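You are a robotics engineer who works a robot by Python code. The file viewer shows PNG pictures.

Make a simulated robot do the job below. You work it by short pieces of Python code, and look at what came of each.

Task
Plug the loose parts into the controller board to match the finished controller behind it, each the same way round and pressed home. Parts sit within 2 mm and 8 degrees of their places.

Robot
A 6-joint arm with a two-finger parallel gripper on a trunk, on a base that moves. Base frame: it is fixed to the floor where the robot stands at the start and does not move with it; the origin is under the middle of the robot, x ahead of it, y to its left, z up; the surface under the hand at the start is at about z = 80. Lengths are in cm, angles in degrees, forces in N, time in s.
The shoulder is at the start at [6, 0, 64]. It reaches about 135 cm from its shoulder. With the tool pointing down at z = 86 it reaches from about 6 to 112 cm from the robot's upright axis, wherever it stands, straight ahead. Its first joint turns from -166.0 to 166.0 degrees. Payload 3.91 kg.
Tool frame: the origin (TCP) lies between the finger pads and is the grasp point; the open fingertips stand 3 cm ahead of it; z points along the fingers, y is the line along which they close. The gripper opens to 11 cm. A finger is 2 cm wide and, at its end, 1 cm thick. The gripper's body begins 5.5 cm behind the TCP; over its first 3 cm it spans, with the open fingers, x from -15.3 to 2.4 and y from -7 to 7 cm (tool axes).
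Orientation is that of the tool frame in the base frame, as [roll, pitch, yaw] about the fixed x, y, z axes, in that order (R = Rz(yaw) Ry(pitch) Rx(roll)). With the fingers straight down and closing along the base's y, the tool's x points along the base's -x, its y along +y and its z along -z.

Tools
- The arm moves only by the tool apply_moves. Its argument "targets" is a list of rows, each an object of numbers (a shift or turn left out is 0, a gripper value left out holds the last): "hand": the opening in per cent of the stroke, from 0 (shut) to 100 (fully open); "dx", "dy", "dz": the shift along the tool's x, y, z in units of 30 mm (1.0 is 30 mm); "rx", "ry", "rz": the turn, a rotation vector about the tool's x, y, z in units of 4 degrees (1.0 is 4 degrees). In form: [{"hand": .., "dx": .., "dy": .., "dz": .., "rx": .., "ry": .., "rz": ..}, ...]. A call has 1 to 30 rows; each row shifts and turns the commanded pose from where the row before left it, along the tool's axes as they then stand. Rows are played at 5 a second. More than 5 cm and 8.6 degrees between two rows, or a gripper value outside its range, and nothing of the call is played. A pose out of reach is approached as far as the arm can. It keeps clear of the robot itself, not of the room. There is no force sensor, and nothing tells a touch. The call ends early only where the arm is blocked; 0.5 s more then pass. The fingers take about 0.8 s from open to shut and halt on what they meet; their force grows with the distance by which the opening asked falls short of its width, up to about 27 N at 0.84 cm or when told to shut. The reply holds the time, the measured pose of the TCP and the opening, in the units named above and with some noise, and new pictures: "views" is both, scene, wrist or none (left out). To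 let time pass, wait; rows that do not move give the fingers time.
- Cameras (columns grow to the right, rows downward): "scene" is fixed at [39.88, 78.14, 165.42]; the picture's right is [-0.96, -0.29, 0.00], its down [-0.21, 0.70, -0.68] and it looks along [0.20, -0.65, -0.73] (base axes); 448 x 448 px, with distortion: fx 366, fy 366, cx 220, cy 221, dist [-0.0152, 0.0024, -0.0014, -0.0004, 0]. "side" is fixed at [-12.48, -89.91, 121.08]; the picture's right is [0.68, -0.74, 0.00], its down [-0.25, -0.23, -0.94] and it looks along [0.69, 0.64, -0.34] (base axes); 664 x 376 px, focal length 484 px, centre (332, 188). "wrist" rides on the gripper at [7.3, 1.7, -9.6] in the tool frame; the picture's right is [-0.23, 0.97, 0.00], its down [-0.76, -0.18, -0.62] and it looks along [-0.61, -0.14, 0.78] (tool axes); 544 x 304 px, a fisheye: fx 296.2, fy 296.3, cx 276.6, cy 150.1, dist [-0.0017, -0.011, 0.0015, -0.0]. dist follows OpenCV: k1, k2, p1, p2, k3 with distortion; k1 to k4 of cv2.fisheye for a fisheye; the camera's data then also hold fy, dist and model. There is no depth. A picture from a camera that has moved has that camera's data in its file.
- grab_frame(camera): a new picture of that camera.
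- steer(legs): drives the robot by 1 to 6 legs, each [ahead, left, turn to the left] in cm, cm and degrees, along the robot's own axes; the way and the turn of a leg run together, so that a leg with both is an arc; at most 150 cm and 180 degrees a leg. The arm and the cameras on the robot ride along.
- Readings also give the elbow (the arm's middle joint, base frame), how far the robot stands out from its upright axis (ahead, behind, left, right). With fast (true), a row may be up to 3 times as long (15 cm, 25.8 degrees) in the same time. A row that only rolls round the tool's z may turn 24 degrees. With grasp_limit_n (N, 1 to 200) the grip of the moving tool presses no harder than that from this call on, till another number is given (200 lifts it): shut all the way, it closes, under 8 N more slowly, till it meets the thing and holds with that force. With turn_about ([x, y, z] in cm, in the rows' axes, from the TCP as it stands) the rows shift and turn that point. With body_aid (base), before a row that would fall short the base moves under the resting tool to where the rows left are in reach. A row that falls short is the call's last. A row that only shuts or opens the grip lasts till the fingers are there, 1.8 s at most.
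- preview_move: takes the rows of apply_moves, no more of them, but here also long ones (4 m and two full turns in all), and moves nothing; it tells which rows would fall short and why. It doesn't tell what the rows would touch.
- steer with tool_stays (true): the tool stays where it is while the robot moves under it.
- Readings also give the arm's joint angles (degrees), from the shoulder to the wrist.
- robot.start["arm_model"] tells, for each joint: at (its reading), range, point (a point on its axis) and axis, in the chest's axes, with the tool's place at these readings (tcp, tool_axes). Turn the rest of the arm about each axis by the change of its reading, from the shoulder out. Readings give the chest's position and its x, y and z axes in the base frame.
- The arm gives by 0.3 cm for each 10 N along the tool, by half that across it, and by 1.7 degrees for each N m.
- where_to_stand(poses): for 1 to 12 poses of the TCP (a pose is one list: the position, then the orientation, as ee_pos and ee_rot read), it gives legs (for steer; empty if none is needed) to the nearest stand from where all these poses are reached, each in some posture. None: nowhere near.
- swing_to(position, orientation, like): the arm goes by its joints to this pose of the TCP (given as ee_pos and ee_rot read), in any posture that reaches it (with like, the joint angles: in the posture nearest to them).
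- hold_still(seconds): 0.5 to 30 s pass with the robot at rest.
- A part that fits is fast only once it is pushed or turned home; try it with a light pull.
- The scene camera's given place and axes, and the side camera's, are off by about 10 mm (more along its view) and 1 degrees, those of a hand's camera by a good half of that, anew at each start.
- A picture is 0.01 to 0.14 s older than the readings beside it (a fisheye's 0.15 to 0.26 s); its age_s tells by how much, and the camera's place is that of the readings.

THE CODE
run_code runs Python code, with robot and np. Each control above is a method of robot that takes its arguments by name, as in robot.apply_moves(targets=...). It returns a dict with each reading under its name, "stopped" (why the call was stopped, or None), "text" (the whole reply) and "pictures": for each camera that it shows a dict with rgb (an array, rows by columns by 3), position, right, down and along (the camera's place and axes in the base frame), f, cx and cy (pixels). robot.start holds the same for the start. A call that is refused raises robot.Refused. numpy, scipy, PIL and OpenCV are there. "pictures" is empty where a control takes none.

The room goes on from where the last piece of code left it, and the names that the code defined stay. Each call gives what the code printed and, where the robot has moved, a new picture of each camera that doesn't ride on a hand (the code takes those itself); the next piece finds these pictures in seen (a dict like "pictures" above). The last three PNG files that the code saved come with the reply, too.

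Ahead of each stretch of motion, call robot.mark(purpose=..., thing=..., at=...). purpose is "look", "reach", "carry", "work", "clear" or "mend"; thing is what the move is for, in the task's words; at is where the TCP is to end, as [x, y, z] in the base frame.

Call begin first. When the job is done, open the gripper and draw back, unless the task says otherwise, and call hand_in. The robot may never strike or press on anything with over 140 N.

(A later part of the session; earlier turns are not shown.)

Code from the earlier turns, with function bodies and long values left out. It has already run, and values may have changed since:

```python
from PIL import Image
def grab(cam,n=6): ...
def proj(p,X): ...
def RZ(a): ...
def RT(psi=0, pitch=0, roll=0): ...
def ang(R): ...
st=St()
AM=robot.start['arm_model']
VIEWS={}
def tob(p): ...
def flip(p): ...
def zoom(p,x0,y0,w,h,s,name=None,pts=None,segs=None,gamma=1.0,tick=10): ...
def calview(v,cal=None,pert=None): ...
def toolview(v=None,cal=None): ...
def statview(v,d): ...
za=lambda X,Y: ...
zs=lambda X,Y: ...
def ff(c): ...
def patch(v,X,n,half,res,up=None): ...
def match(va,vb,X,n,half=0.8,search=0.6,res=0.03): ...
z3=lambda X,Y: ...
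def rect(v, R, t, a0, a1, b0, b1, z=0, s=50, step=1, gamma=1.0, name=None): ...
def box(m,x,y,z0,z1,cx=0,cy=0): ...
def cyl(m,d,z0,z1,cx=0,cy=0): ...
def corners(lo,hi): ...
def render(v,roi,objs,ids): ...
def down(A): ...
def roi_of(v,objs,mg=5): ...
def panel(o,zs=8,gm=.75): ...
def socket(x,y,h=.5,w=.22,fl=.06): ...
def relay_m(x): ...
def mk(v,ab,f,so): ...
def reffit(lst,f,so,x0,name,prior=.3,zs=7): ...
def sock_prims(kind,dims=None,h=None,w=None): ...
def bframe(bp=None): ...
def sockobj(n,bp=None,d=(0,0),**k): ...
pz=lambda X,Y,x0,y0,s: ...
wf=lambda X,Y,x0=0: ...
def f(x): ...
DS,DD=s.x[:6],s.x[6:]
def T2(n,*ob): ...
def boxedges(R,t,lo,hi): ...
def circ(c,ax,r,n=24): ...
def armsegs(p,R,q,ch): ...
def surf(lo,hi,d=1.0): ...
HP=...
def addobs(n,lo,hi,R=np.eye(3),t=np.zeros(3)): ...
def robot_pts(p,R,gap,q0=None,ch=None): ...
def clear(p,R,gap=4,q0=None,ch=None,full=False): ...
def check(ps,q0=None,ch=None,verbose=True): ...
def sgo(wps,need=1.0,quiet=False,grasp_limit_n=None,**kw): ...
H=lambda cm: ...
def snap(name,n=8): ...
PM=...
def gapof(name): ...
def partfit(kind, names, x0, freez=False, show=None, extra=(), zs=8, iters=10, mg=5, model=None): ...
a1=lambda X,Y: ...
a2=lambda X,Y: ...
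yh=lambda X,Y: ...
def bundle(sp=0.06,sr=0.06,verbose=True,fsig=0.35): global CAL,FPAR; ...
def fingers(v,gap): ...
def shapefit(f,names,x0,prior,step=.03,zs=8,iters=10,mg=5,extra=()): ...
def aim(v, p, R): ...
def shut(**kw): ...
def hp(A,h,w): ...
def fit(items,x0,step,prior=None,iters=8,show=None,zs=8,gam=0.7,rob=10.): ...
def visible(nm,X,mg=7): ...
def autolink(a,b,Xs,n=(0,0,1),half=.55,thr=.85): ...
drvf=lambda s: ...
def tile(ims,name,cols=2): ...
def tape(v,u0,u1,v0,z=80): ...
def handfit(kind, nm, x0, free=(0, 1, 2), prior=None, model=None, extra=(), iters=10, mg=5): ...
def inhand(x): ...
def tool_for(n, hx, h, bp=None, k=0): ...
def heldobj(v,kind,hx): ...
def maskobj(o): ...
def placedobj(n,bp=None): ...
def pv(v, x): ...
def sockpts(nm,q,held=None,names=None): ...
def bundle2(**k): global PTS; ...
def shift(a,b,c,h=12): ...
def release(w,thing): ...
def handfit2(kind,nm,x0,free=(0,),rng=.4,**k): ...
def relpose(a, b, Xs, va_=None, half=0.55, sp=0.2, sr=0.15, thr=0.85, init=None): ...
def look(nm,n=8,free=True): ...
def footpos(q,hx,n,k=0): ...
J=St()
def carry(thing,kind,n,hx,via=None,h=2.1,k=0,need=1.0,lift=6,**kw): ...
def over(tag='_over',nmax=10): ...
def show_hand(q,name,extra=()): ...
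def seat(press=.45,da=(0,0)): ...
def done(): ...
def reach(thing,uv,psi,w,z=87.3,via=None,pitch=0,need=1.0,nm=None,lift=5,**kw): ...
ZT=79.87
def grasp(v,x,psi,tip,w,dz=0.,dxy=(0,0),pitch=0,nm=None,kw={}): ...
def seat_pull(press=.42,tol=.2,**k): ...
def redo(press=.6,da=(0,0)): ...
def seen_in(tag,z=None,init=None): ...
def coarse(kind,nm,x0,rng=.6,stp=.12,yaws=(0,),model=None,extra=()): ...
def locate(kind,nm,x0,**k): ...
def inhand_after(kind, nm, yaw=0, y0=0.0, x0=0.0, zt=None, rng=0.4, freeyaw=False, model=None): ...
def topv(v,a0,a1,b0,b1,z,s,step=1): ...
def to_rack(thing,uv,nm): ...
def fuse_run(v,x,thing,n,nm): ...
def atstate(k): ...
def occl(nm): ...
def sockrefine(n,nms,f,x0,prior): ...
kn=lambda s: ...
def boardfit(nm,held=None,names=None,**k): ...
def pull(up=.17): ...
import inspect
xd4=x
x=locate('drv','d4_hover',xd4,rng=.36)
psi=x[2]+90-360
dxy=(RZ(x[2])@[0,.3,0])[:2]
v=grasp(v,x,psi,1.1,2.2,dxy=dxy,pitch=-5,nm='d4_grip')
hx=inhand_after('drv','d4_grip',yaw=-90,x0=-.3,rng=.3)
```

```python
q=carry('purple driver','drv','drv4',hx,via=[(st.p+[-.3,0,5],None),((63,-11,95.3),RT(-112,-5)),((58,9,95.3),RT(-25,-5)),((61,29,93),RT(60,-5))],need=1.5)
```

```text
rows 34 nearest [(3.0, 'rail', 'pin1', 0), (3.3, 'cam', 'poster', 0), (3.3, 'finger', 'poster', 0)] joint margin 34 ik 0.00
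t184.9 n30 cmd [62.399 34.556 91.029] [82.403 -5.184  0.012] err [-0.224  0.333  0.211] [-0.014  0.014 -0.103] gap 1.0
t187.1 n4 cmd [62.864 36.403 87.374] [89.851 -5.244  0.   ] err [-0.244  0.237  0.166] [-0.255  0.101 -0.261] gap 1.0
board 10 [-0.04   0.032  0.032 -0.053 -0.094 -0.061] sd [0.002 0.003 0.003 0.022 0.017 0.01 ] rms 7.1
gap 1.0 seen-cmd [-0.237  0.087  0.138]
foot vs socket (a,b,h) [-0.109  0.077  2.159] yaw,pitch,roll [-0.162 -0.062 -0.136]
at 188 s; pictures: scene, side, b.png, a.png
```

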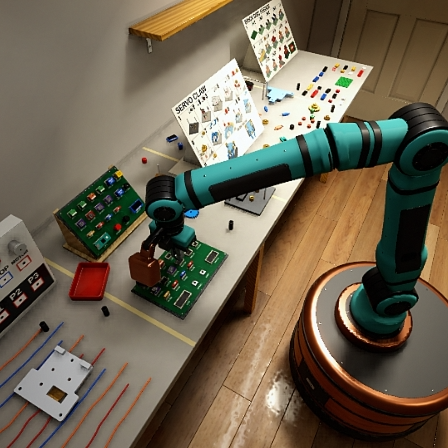

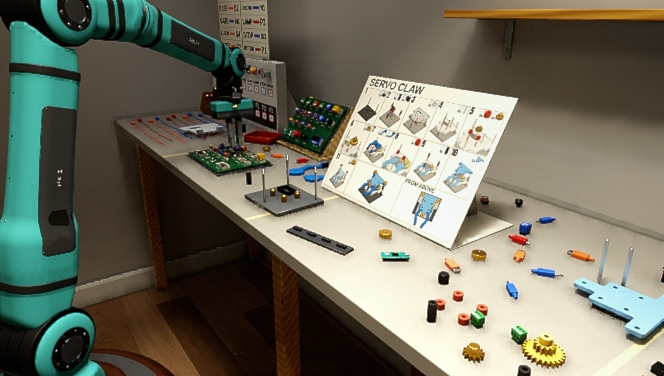

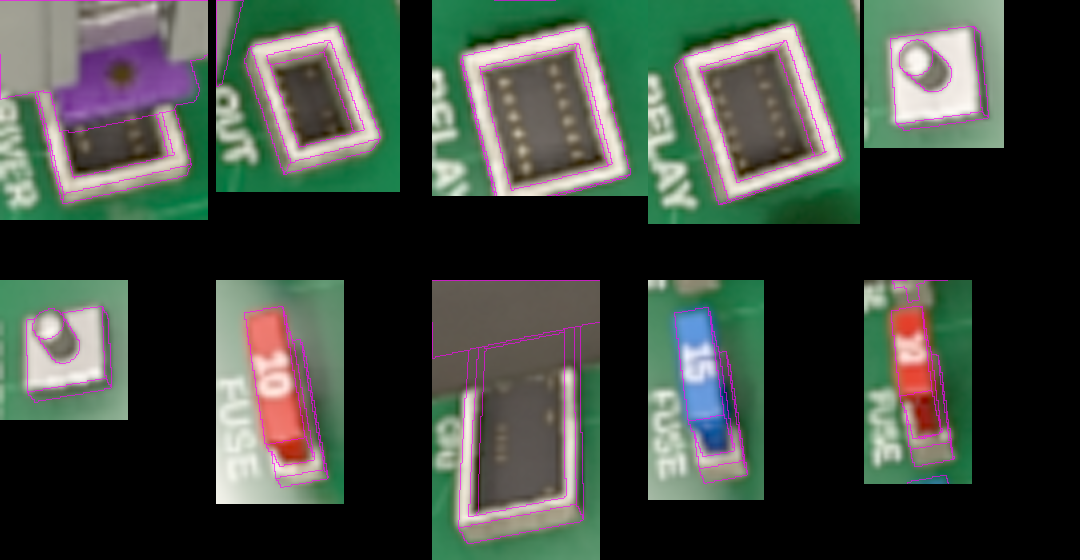

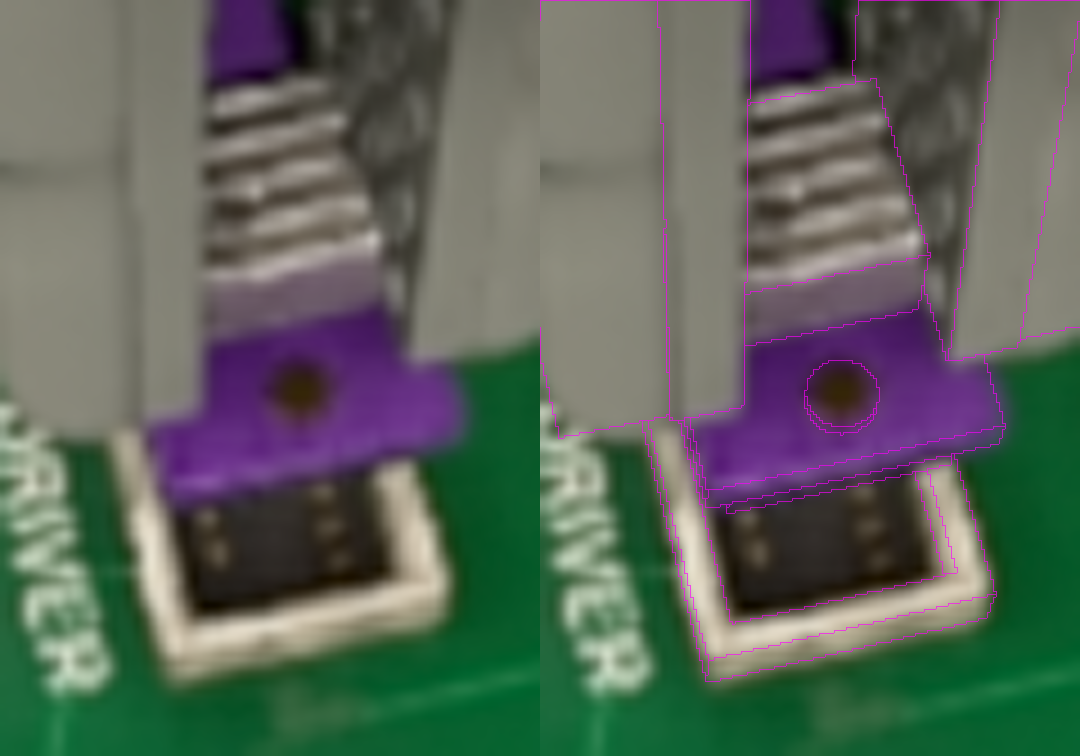

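```python
h2=handfit('drv',J.nm,J.hx,free=(0,1))
J.hx[:2]=(J.hx[:2]+h2[:2])/2
seat_pull(.5)
```

```text
in hand [ -0.147  -0.003 -90.      4.139  -5.244] sd [0.007 0.008] rms 7.3
t189.4 n8 cmd [62.974 36.308 84.747] [90.013 -5.108 -0.061] err [-0.194  0.06   0.693] [-0.293  0.236  0.359] gap 1.0
foot vs socket (a,b,h) [-0.015 -0.024  0.008] yaw,pitch,roll [ 0.231  0.02  -0.076]
give [-0.016 -0.018  0.478] by readings 0.53 rms 7.1 gap 1.0 tool over board 4.116
foot vs socket (a,b,h) [-0.015 -0.026  0.015] yaw,pitch,roll [ 0.23   0.045 -0.09 ]
give [-0.014 -0.019 -0.163] by readings -0.12 rms 7.1 gap 1.0 tool over board 4.122
rose by 0.007 picture shift [0. 0.]
at 191 s; pictures: scene, side, a.png, c.png
```

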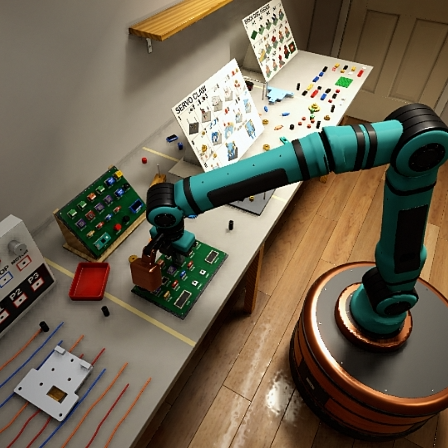

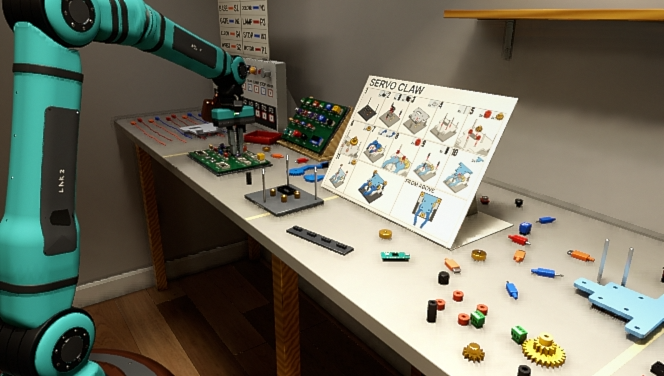

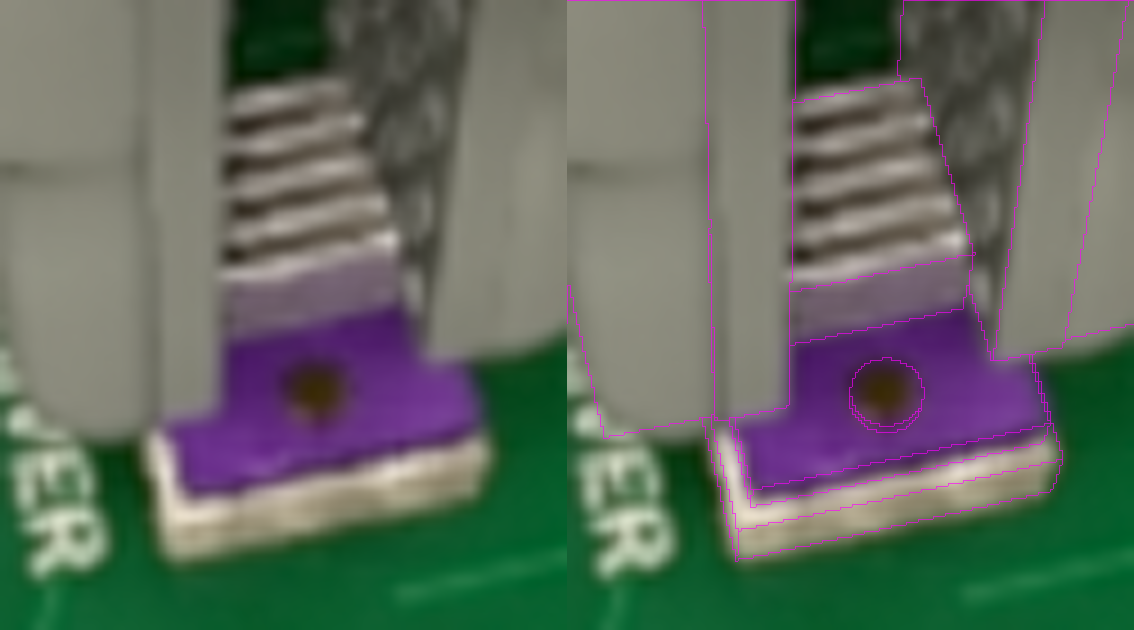

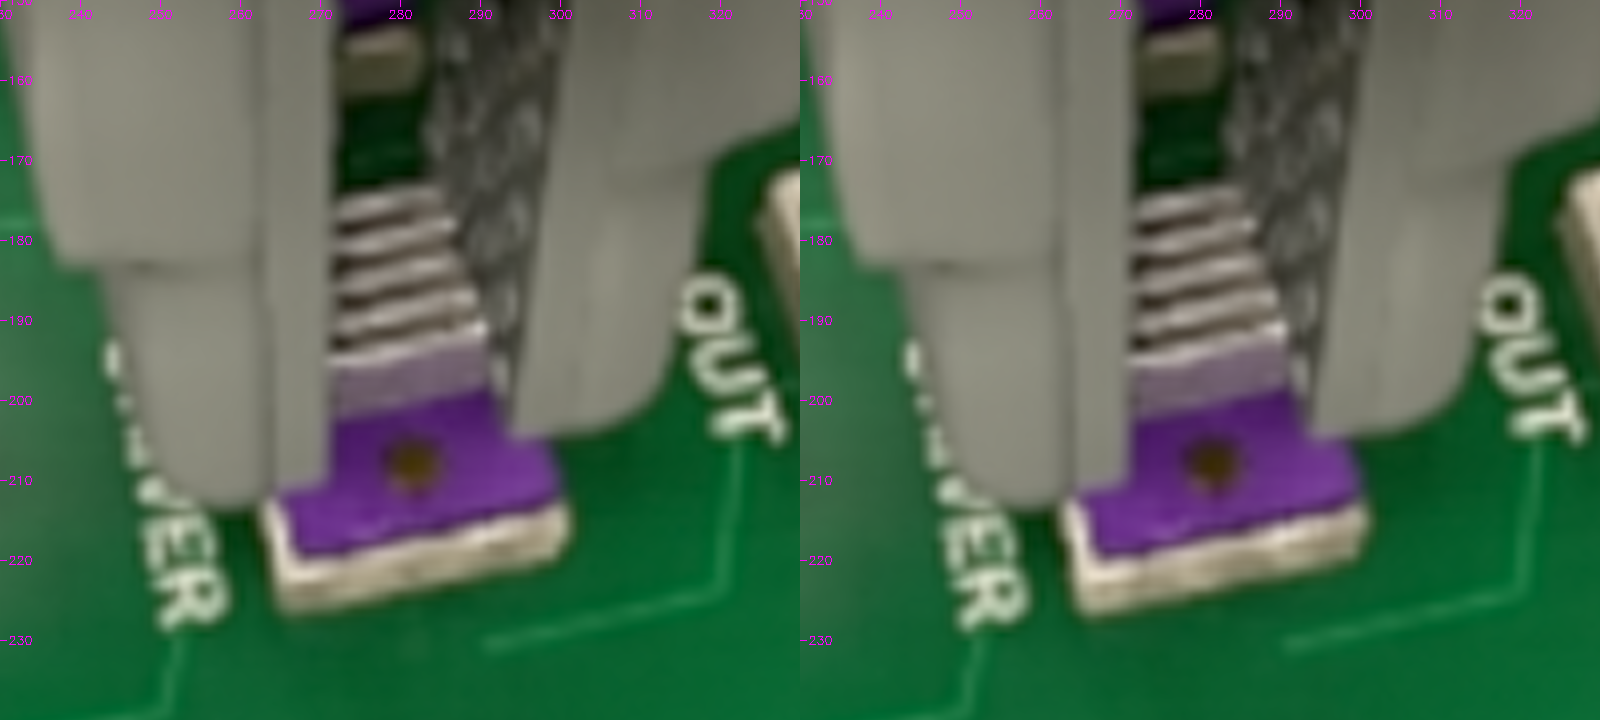

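```python
print(PM['cpu'],PM['knob'],PM['disp'],PM['buz'],PM['term'],PM['rel'],sep='\n')
ims=[];
for nm in VIEWS:
    try: v=calview(VIEWS[nm])
    except Exception as e: continue
    X=np.array([59.6,-35.05,80.6]);d=X-v['position']
    if d@v['along']<=0: continue
    c=proj(v,X)[0]
    if 0<c[0]<544 and 0<c[1]<304 and np.linalg.norm(d)<45:
        print(nm,c,np.linalg.norm(d));ims.append(zoom(v,int(c[0])-40,int(c[1])-35,80,70,7))
tile(ims[:9],'a.png',cols=3)
```

```text
[('b', 'pcb', array([-1.05, -2.5 ,  0.72]), array([1.05, 2.5 , 0.9 ])), ('b', 'chip', array([-0.55, -0.55,  0.9 ]), array([0.55, 0.55, 1.05])), ('b', 'usb', array([-0.45 ,  1.725,  0.9  ]), array([0.45 , 2.575, 1.25 ])), ('b', 'btn', array([-0.3 , -1.67,  0.9 ]), array([ 0.3 , -1.17,  1.2 ])), ('b', 'plug', array([-0.875, -2.3  ,  0.   ]), array([0.875, 2.3  , 0.72 ]))]
[('c', 'body', array([-0.845, -0.845,  0.   ]), array([0.845, 0.845, 1.75 ]))]
[('b', 'pcb', array([-1.225, -2.25 ,  0.62 ]), array([1.225, 2.25 , 0.8  ])), ('b', 'scr', array([-0.525, -1.79 ,  0.8  ]), array([1.025, 1.79 , 1.3  ])), ('b', 'plug', array([-0.875, -1.875,  0.   ]), array([0.875, 1.875, 0.62 ]))]
[('c', 'body', array([-0.86, -0.86,  0.6 ]), array([0.86, 0.86, 1.43])), ('c', 'dot', array([-0.15, -0.15,  1.43]), array([0.15, 0.15, 1.44])), ('b', 'plug', array([-0.425, -0.575,  0.   ]), array([0.425, 0.575, 0.6  ]))]
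[('b', 'body', array([-0.635, -0.805,  0.62 ]), array([0.635, 0.805, 1.87 ])), ('b', 'strip', array([-0.54, -0.75,  1.87]), array([-0.24,  0.75,  1.88])), ('b', 'plug', array([-0.475, -0.71 ,  0.   ]), array([0.475, 0.71 , 0.62 ])), ('c', 'screw', array([-0.02, -0.7 ,  1.87]), array([ 0.34, -0.34,  1.88])), ('c', 'screw', array([-0.02, -0.18,  1.87]), array([0.34, 0.18, 1.88])), ('c', 'screw', array([-0.02,  0.34,  1.87]), array([0.34, 0.7 , 1.88]))]
[('b', 'body', array([-0.762, -0.95 ,  0.58 ]), array([0.762, 0.95 , 2.2  ])), ('b', 'plug', array([-0.635, -0.815,  0.   ]), array([0.635, 0.815, 0.58 ]))]
start [287.613 200.884] 38.882255816913016
f_hover [204.565 128.23 ] 23.85681432939141
f_grip [196.811  95.884] 21.555866519657076
f_up [199.635 110.814] 22.470768785051245
fb_hover [196.448  55.61 ] 32.81904959026634
fb_grip [193.099  28.3  ] 31.26837748051769
fr_hover [201.367  99.637] 26.637486665834388
fr_grip [195.915  66.529] 24.694188081196923
ft_hover [198.384  75.134] 29.731024994430687
ft_grip [196.197  44.497] 27.88898893056075
d4_hover [112.931  53.255] 31.663689843343164
d4_grip [106.879  33.803] 30.572479224534202
at 191 s; pictures: a.png
```

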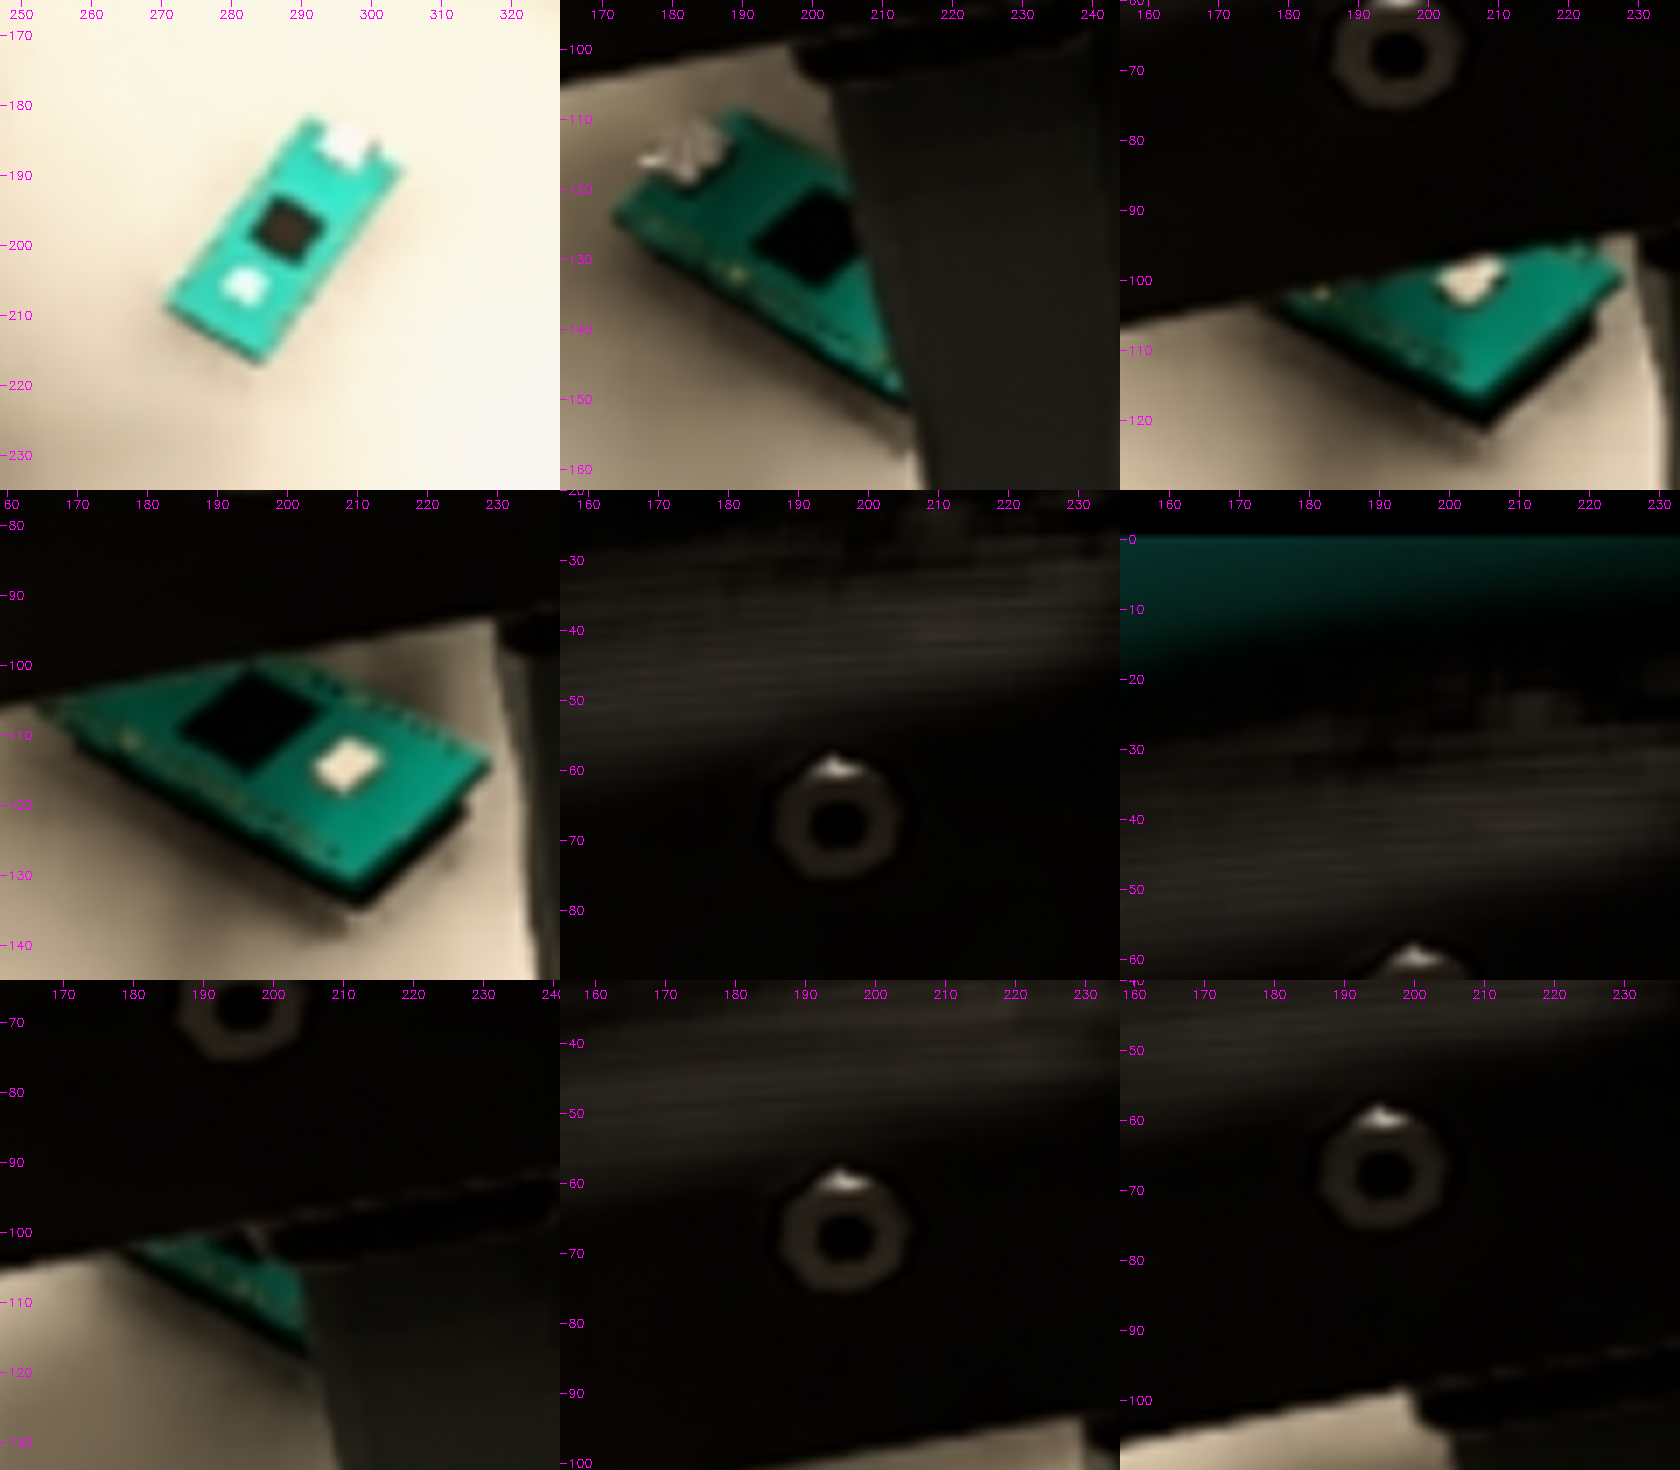

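```python
done()
v=reach('CPU module',(59.6,-35.05),-35,3.4,z=86.3,via=[(st.p+[0,0,6],None),((58,12,94),RT(50),H(3.4)),((57,-12,94),RT(0))],nm='cpu_hover',need=1.5)
x=locate('cpu','cpu_hover',[59.6,-35.05,-125,ZT],rng=.48,yaws=(-3,0,3))
Image.fromarray(np.clip(v['rgb'],0,255).astype(np.uint8)).resize((1632,912)).save('a.png')
```

```text
rows 23 nearest [(2.7, 'finger', 'pin0', 8), (3.0, 'finger', 'pin2', 11), (3.9, 'brown', 'poster', 22)] joint margin 36 ik 0.00
t197.5 n23 cmd [ 59.725 -35.05   86.22 ] [-35.  -0.   0.] err [-0.094  0.043  0.13 ] [0.057 0.082 0.2  ] gap 3.38
cpu [  59.903  -35.074 -125.793   79.87 ] sd [0.004 0.004 0.124] rms 6.2
at 198 s; pictures: scene, side, b.png, a.png
```

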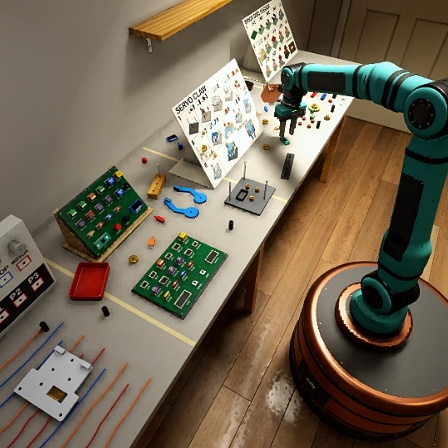

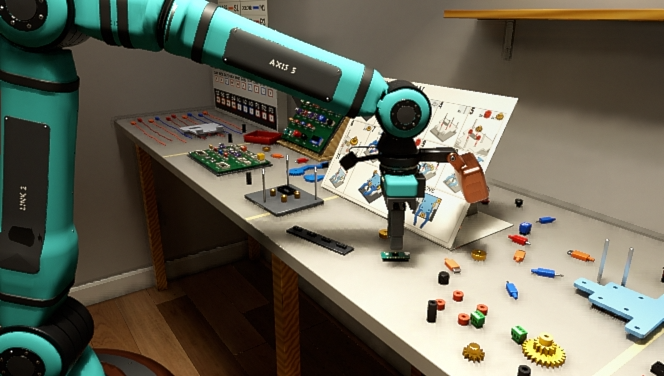

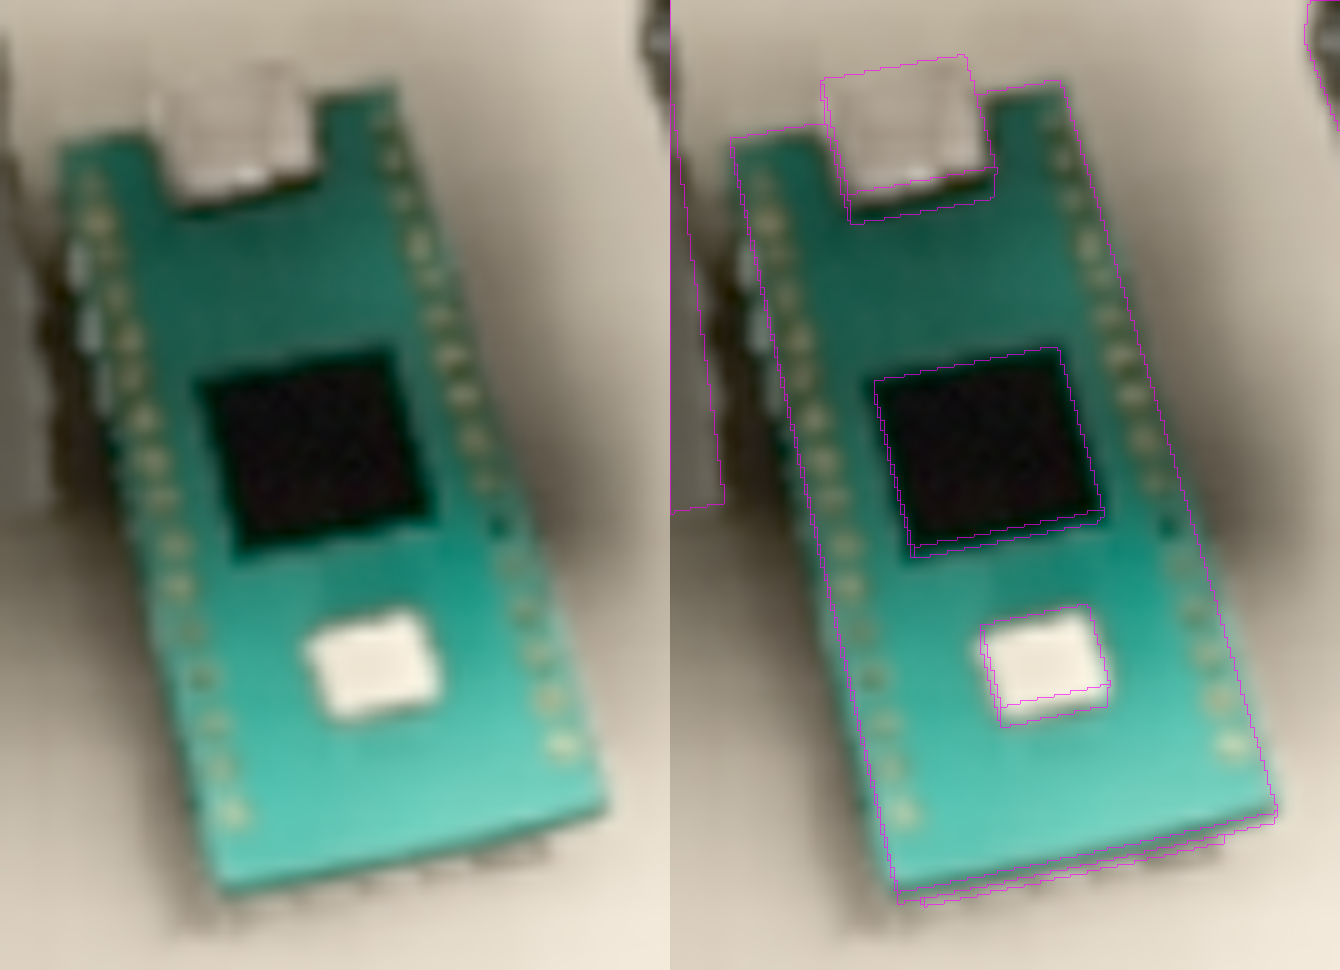

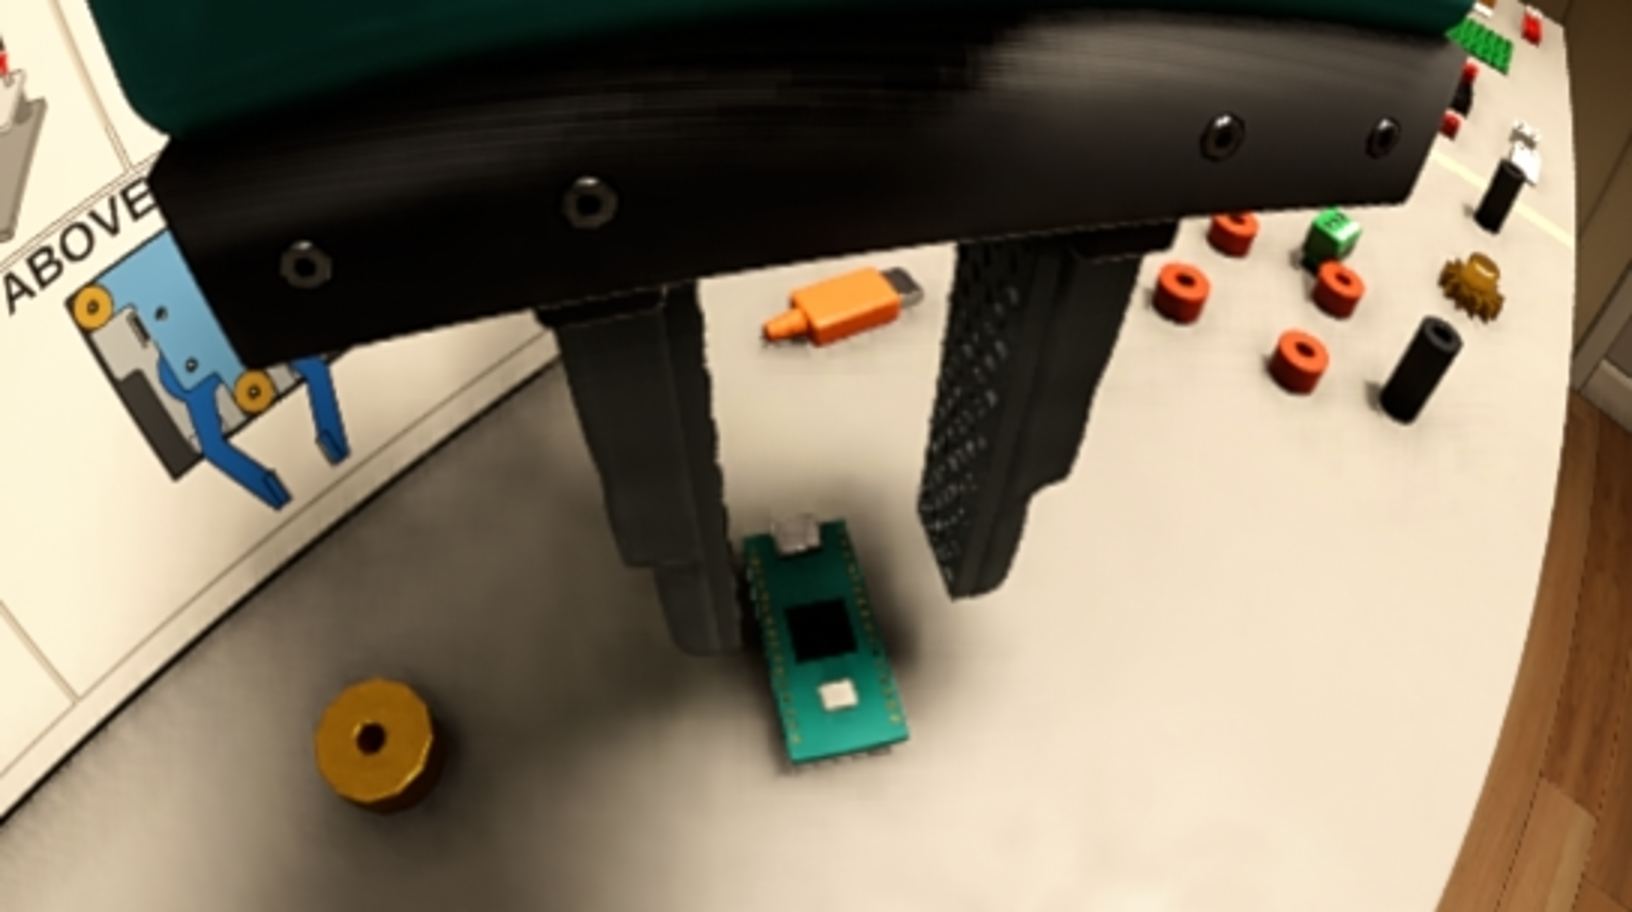

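```python
A=np.array
def cpum(y):
    ha,hb,zt,zb=y[:4]
    return [('b','pcb',A([-ha,-hb,zb]),A([ha,hb,zt])),('b','chip',A([-.58,-.58,zt]),A([.58,.58,zt+y[4]])),('b','usb',A([-.43,y[6],zt]),A([.43,hb+.05,zt+y[5]])),('b','btn',A([-.3,y[7]-.25,zt]),A([.3,y[7]+.25,zt+.15])),('b','plug',A([-.875,-2.3,0]),A([.875,2.3,zb]))]
for names in (['cpu_hover','f_hover','f_up','f_grip'],):
    y,P_=shapefit(cpum,names,np.r_[x[:3],1.05,2.5,.9,.65,.1,.3,1.75,-1.4],.2,zs=6)
tile(P_,'a.png',cols=4)
sd=statview(tob(robot.grab_frame(camera='side')['pictures']['side']),DD) if False else None
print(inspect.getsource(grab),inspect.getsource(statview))
```

```text
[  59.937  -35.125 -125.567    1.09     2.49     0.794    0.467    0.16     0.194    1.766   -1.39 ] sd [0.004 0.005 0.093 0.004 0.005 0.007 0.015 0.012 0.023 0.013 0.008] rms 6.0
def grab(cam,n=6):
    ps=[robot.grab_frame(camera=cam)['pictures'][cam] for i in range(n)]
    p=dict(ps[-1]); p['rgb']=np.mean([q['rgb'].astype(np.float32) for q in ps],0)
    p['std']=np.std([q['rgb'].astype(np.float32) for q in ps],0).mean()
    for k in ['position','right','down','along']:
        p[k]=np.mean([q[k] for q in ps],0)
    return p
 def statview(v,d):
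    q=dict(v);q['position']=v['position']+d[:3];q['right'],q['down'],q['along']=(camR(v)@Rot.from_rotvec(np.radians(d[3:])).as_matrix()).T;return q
at 198 s; pictures: a.png
```

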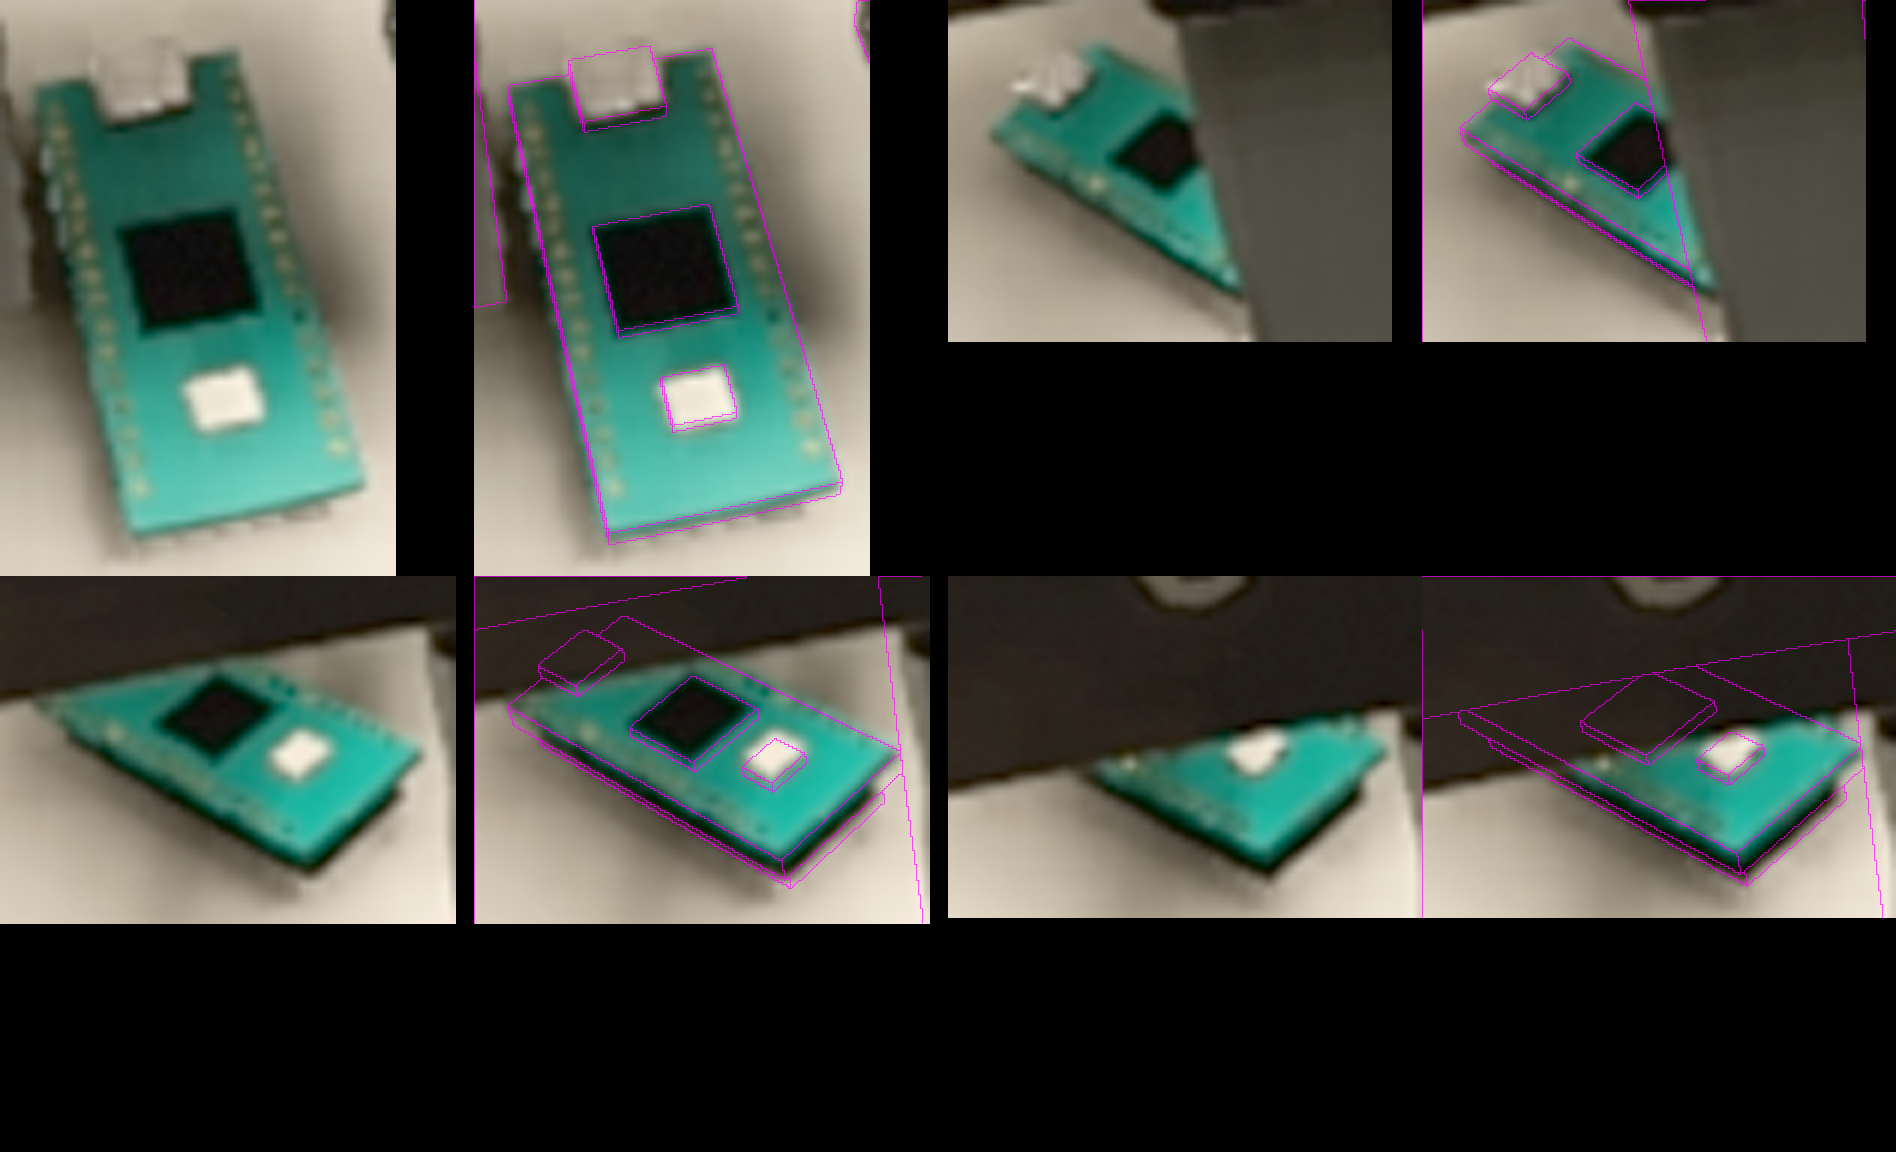

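```python
PM['cpu']=cpum([1.085,2.49,.8,.6,.15,.22,1.766,-1.39])
x=partfit('cpu',['cpu_hover'],x)
v=grasp(v,x,x[2]+90,.53,3.0,nm='cpu_grip')
hx=inhand_after('cpu','cpu_grip',yaw=-90,rng=.24)
```

```text
cpu [  59.927  -35.11  -125.614   79.87 ] sd [0.003 0.003 0.125] rms 6.1
t199.9 n1 cmd [ 60.01  -35.103  83.363] [-35.882   0.023  -0.004] err [-0.229  0.066  0.147] [0.127 0.183 0.182] gap 2.1
in hand [ -0.018   0.    -90.      3.582   0.023] slide [-0.018] tips over foot 0.58 rms 6.0 gap 2.1
at 200 s; pictures: scene, side, c.png
```

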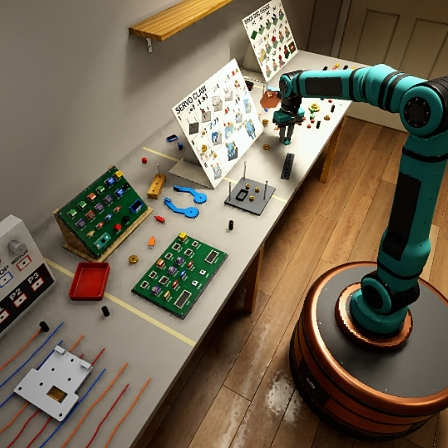

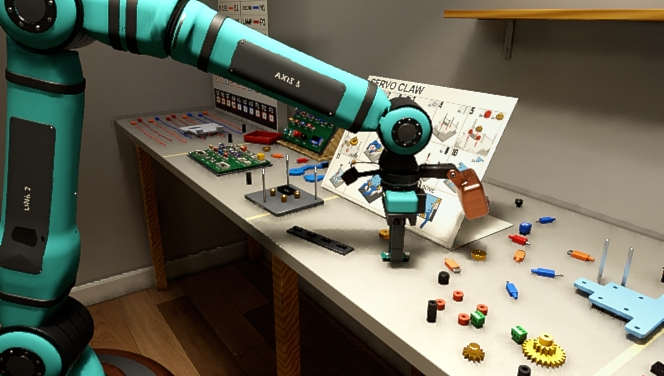

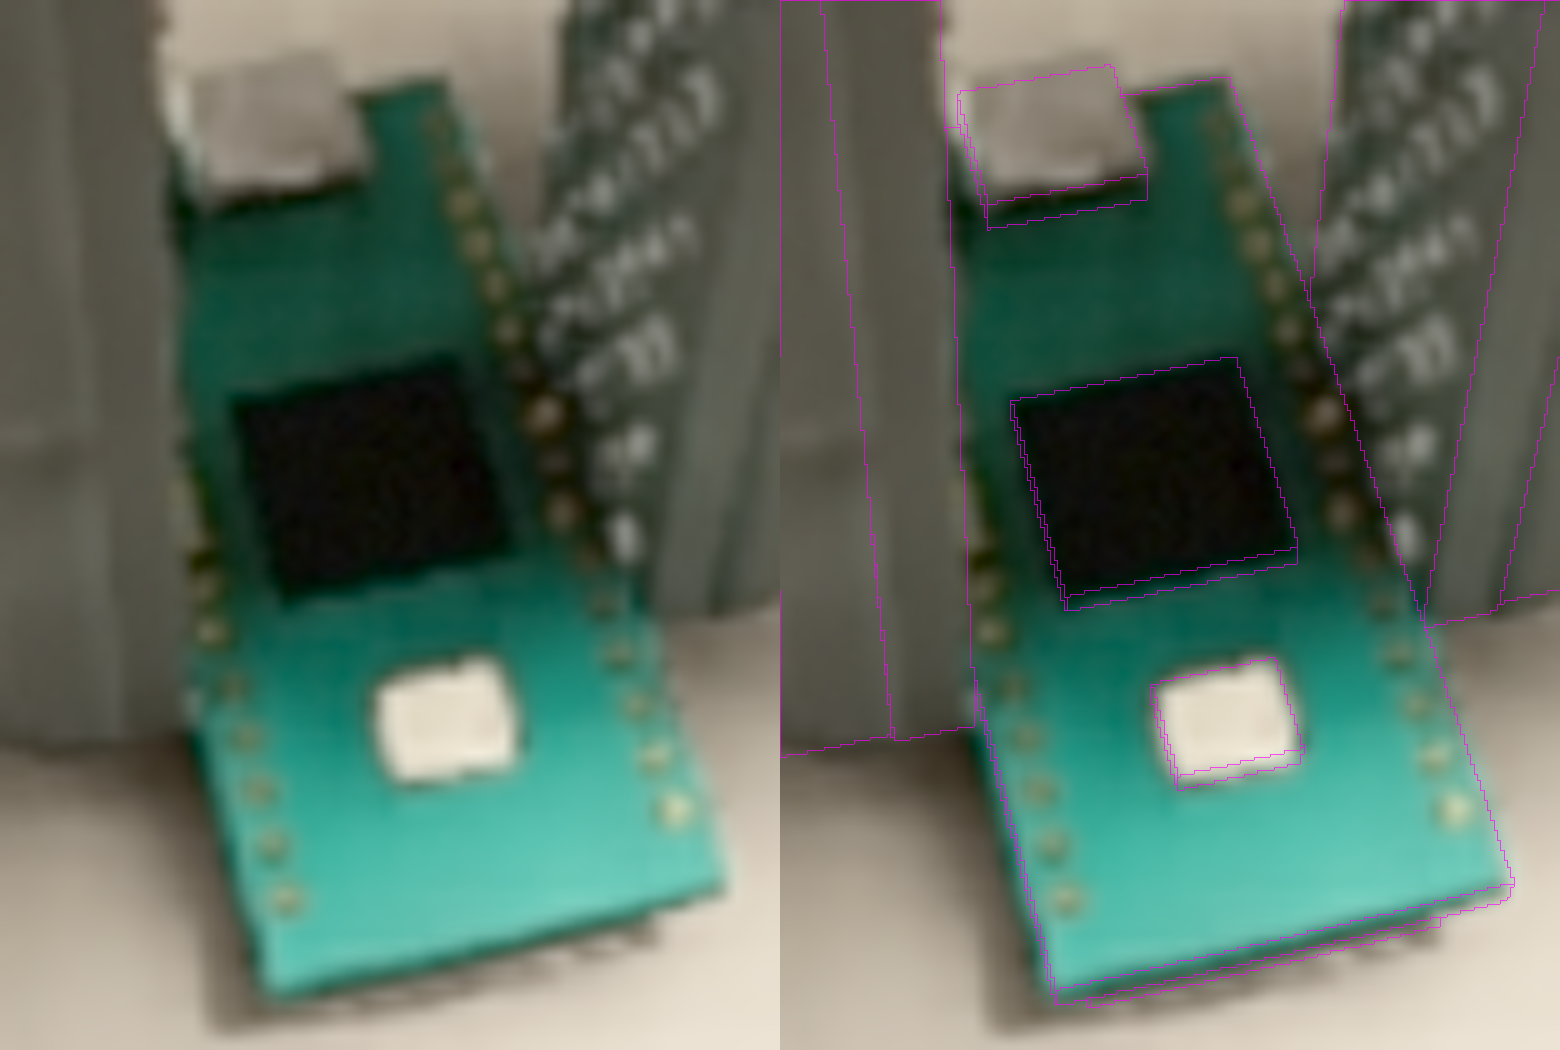

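```python
q=carry('CPU module','cpu','cpu',hx,via=[(st.p+[0,0,6],None),((57,-14,94.8),RT(-5)),((56,12,94.8),RT(45))],need=1.5)
h2=handfit('cpu',J.nm,J.hx,free=(0,1,2))
```

```text
rows 25 nearest [(3.4, 'finger', 'pin2', 10), (3.5, 'brown', 'poster', 0), (5.4, 'finger', 'pin0', 12)] joint margin 36 ik 0.00
t206.7 n25 cmd [55.284 45.607 86.849] [89.851  0.023  0.   ] err [-0.226  0.253  0.001] [-0.223  0.201 -0.052] gap 2.1
board 10 [-0.06   0.076  0.016 -0.278  0.117  0.07 ] sd [0.003 0.004 0.006 0.019 0.023 0.014] rms 7.5
gap 2.1 seen-cmd [-0.198  0.111  0.073]
foot vs socket (a,b,h) [-0.084  0.078  2.093] yaw,pitch,roll [-0.072  0.173 -0.523]
in hand [ -0.019  -0.001 -89.649   3.582   0.023] sd [0.004 0.004 0.157] rms 5.6
at 207 s; pictures: scene, side, b.png, a.png
```

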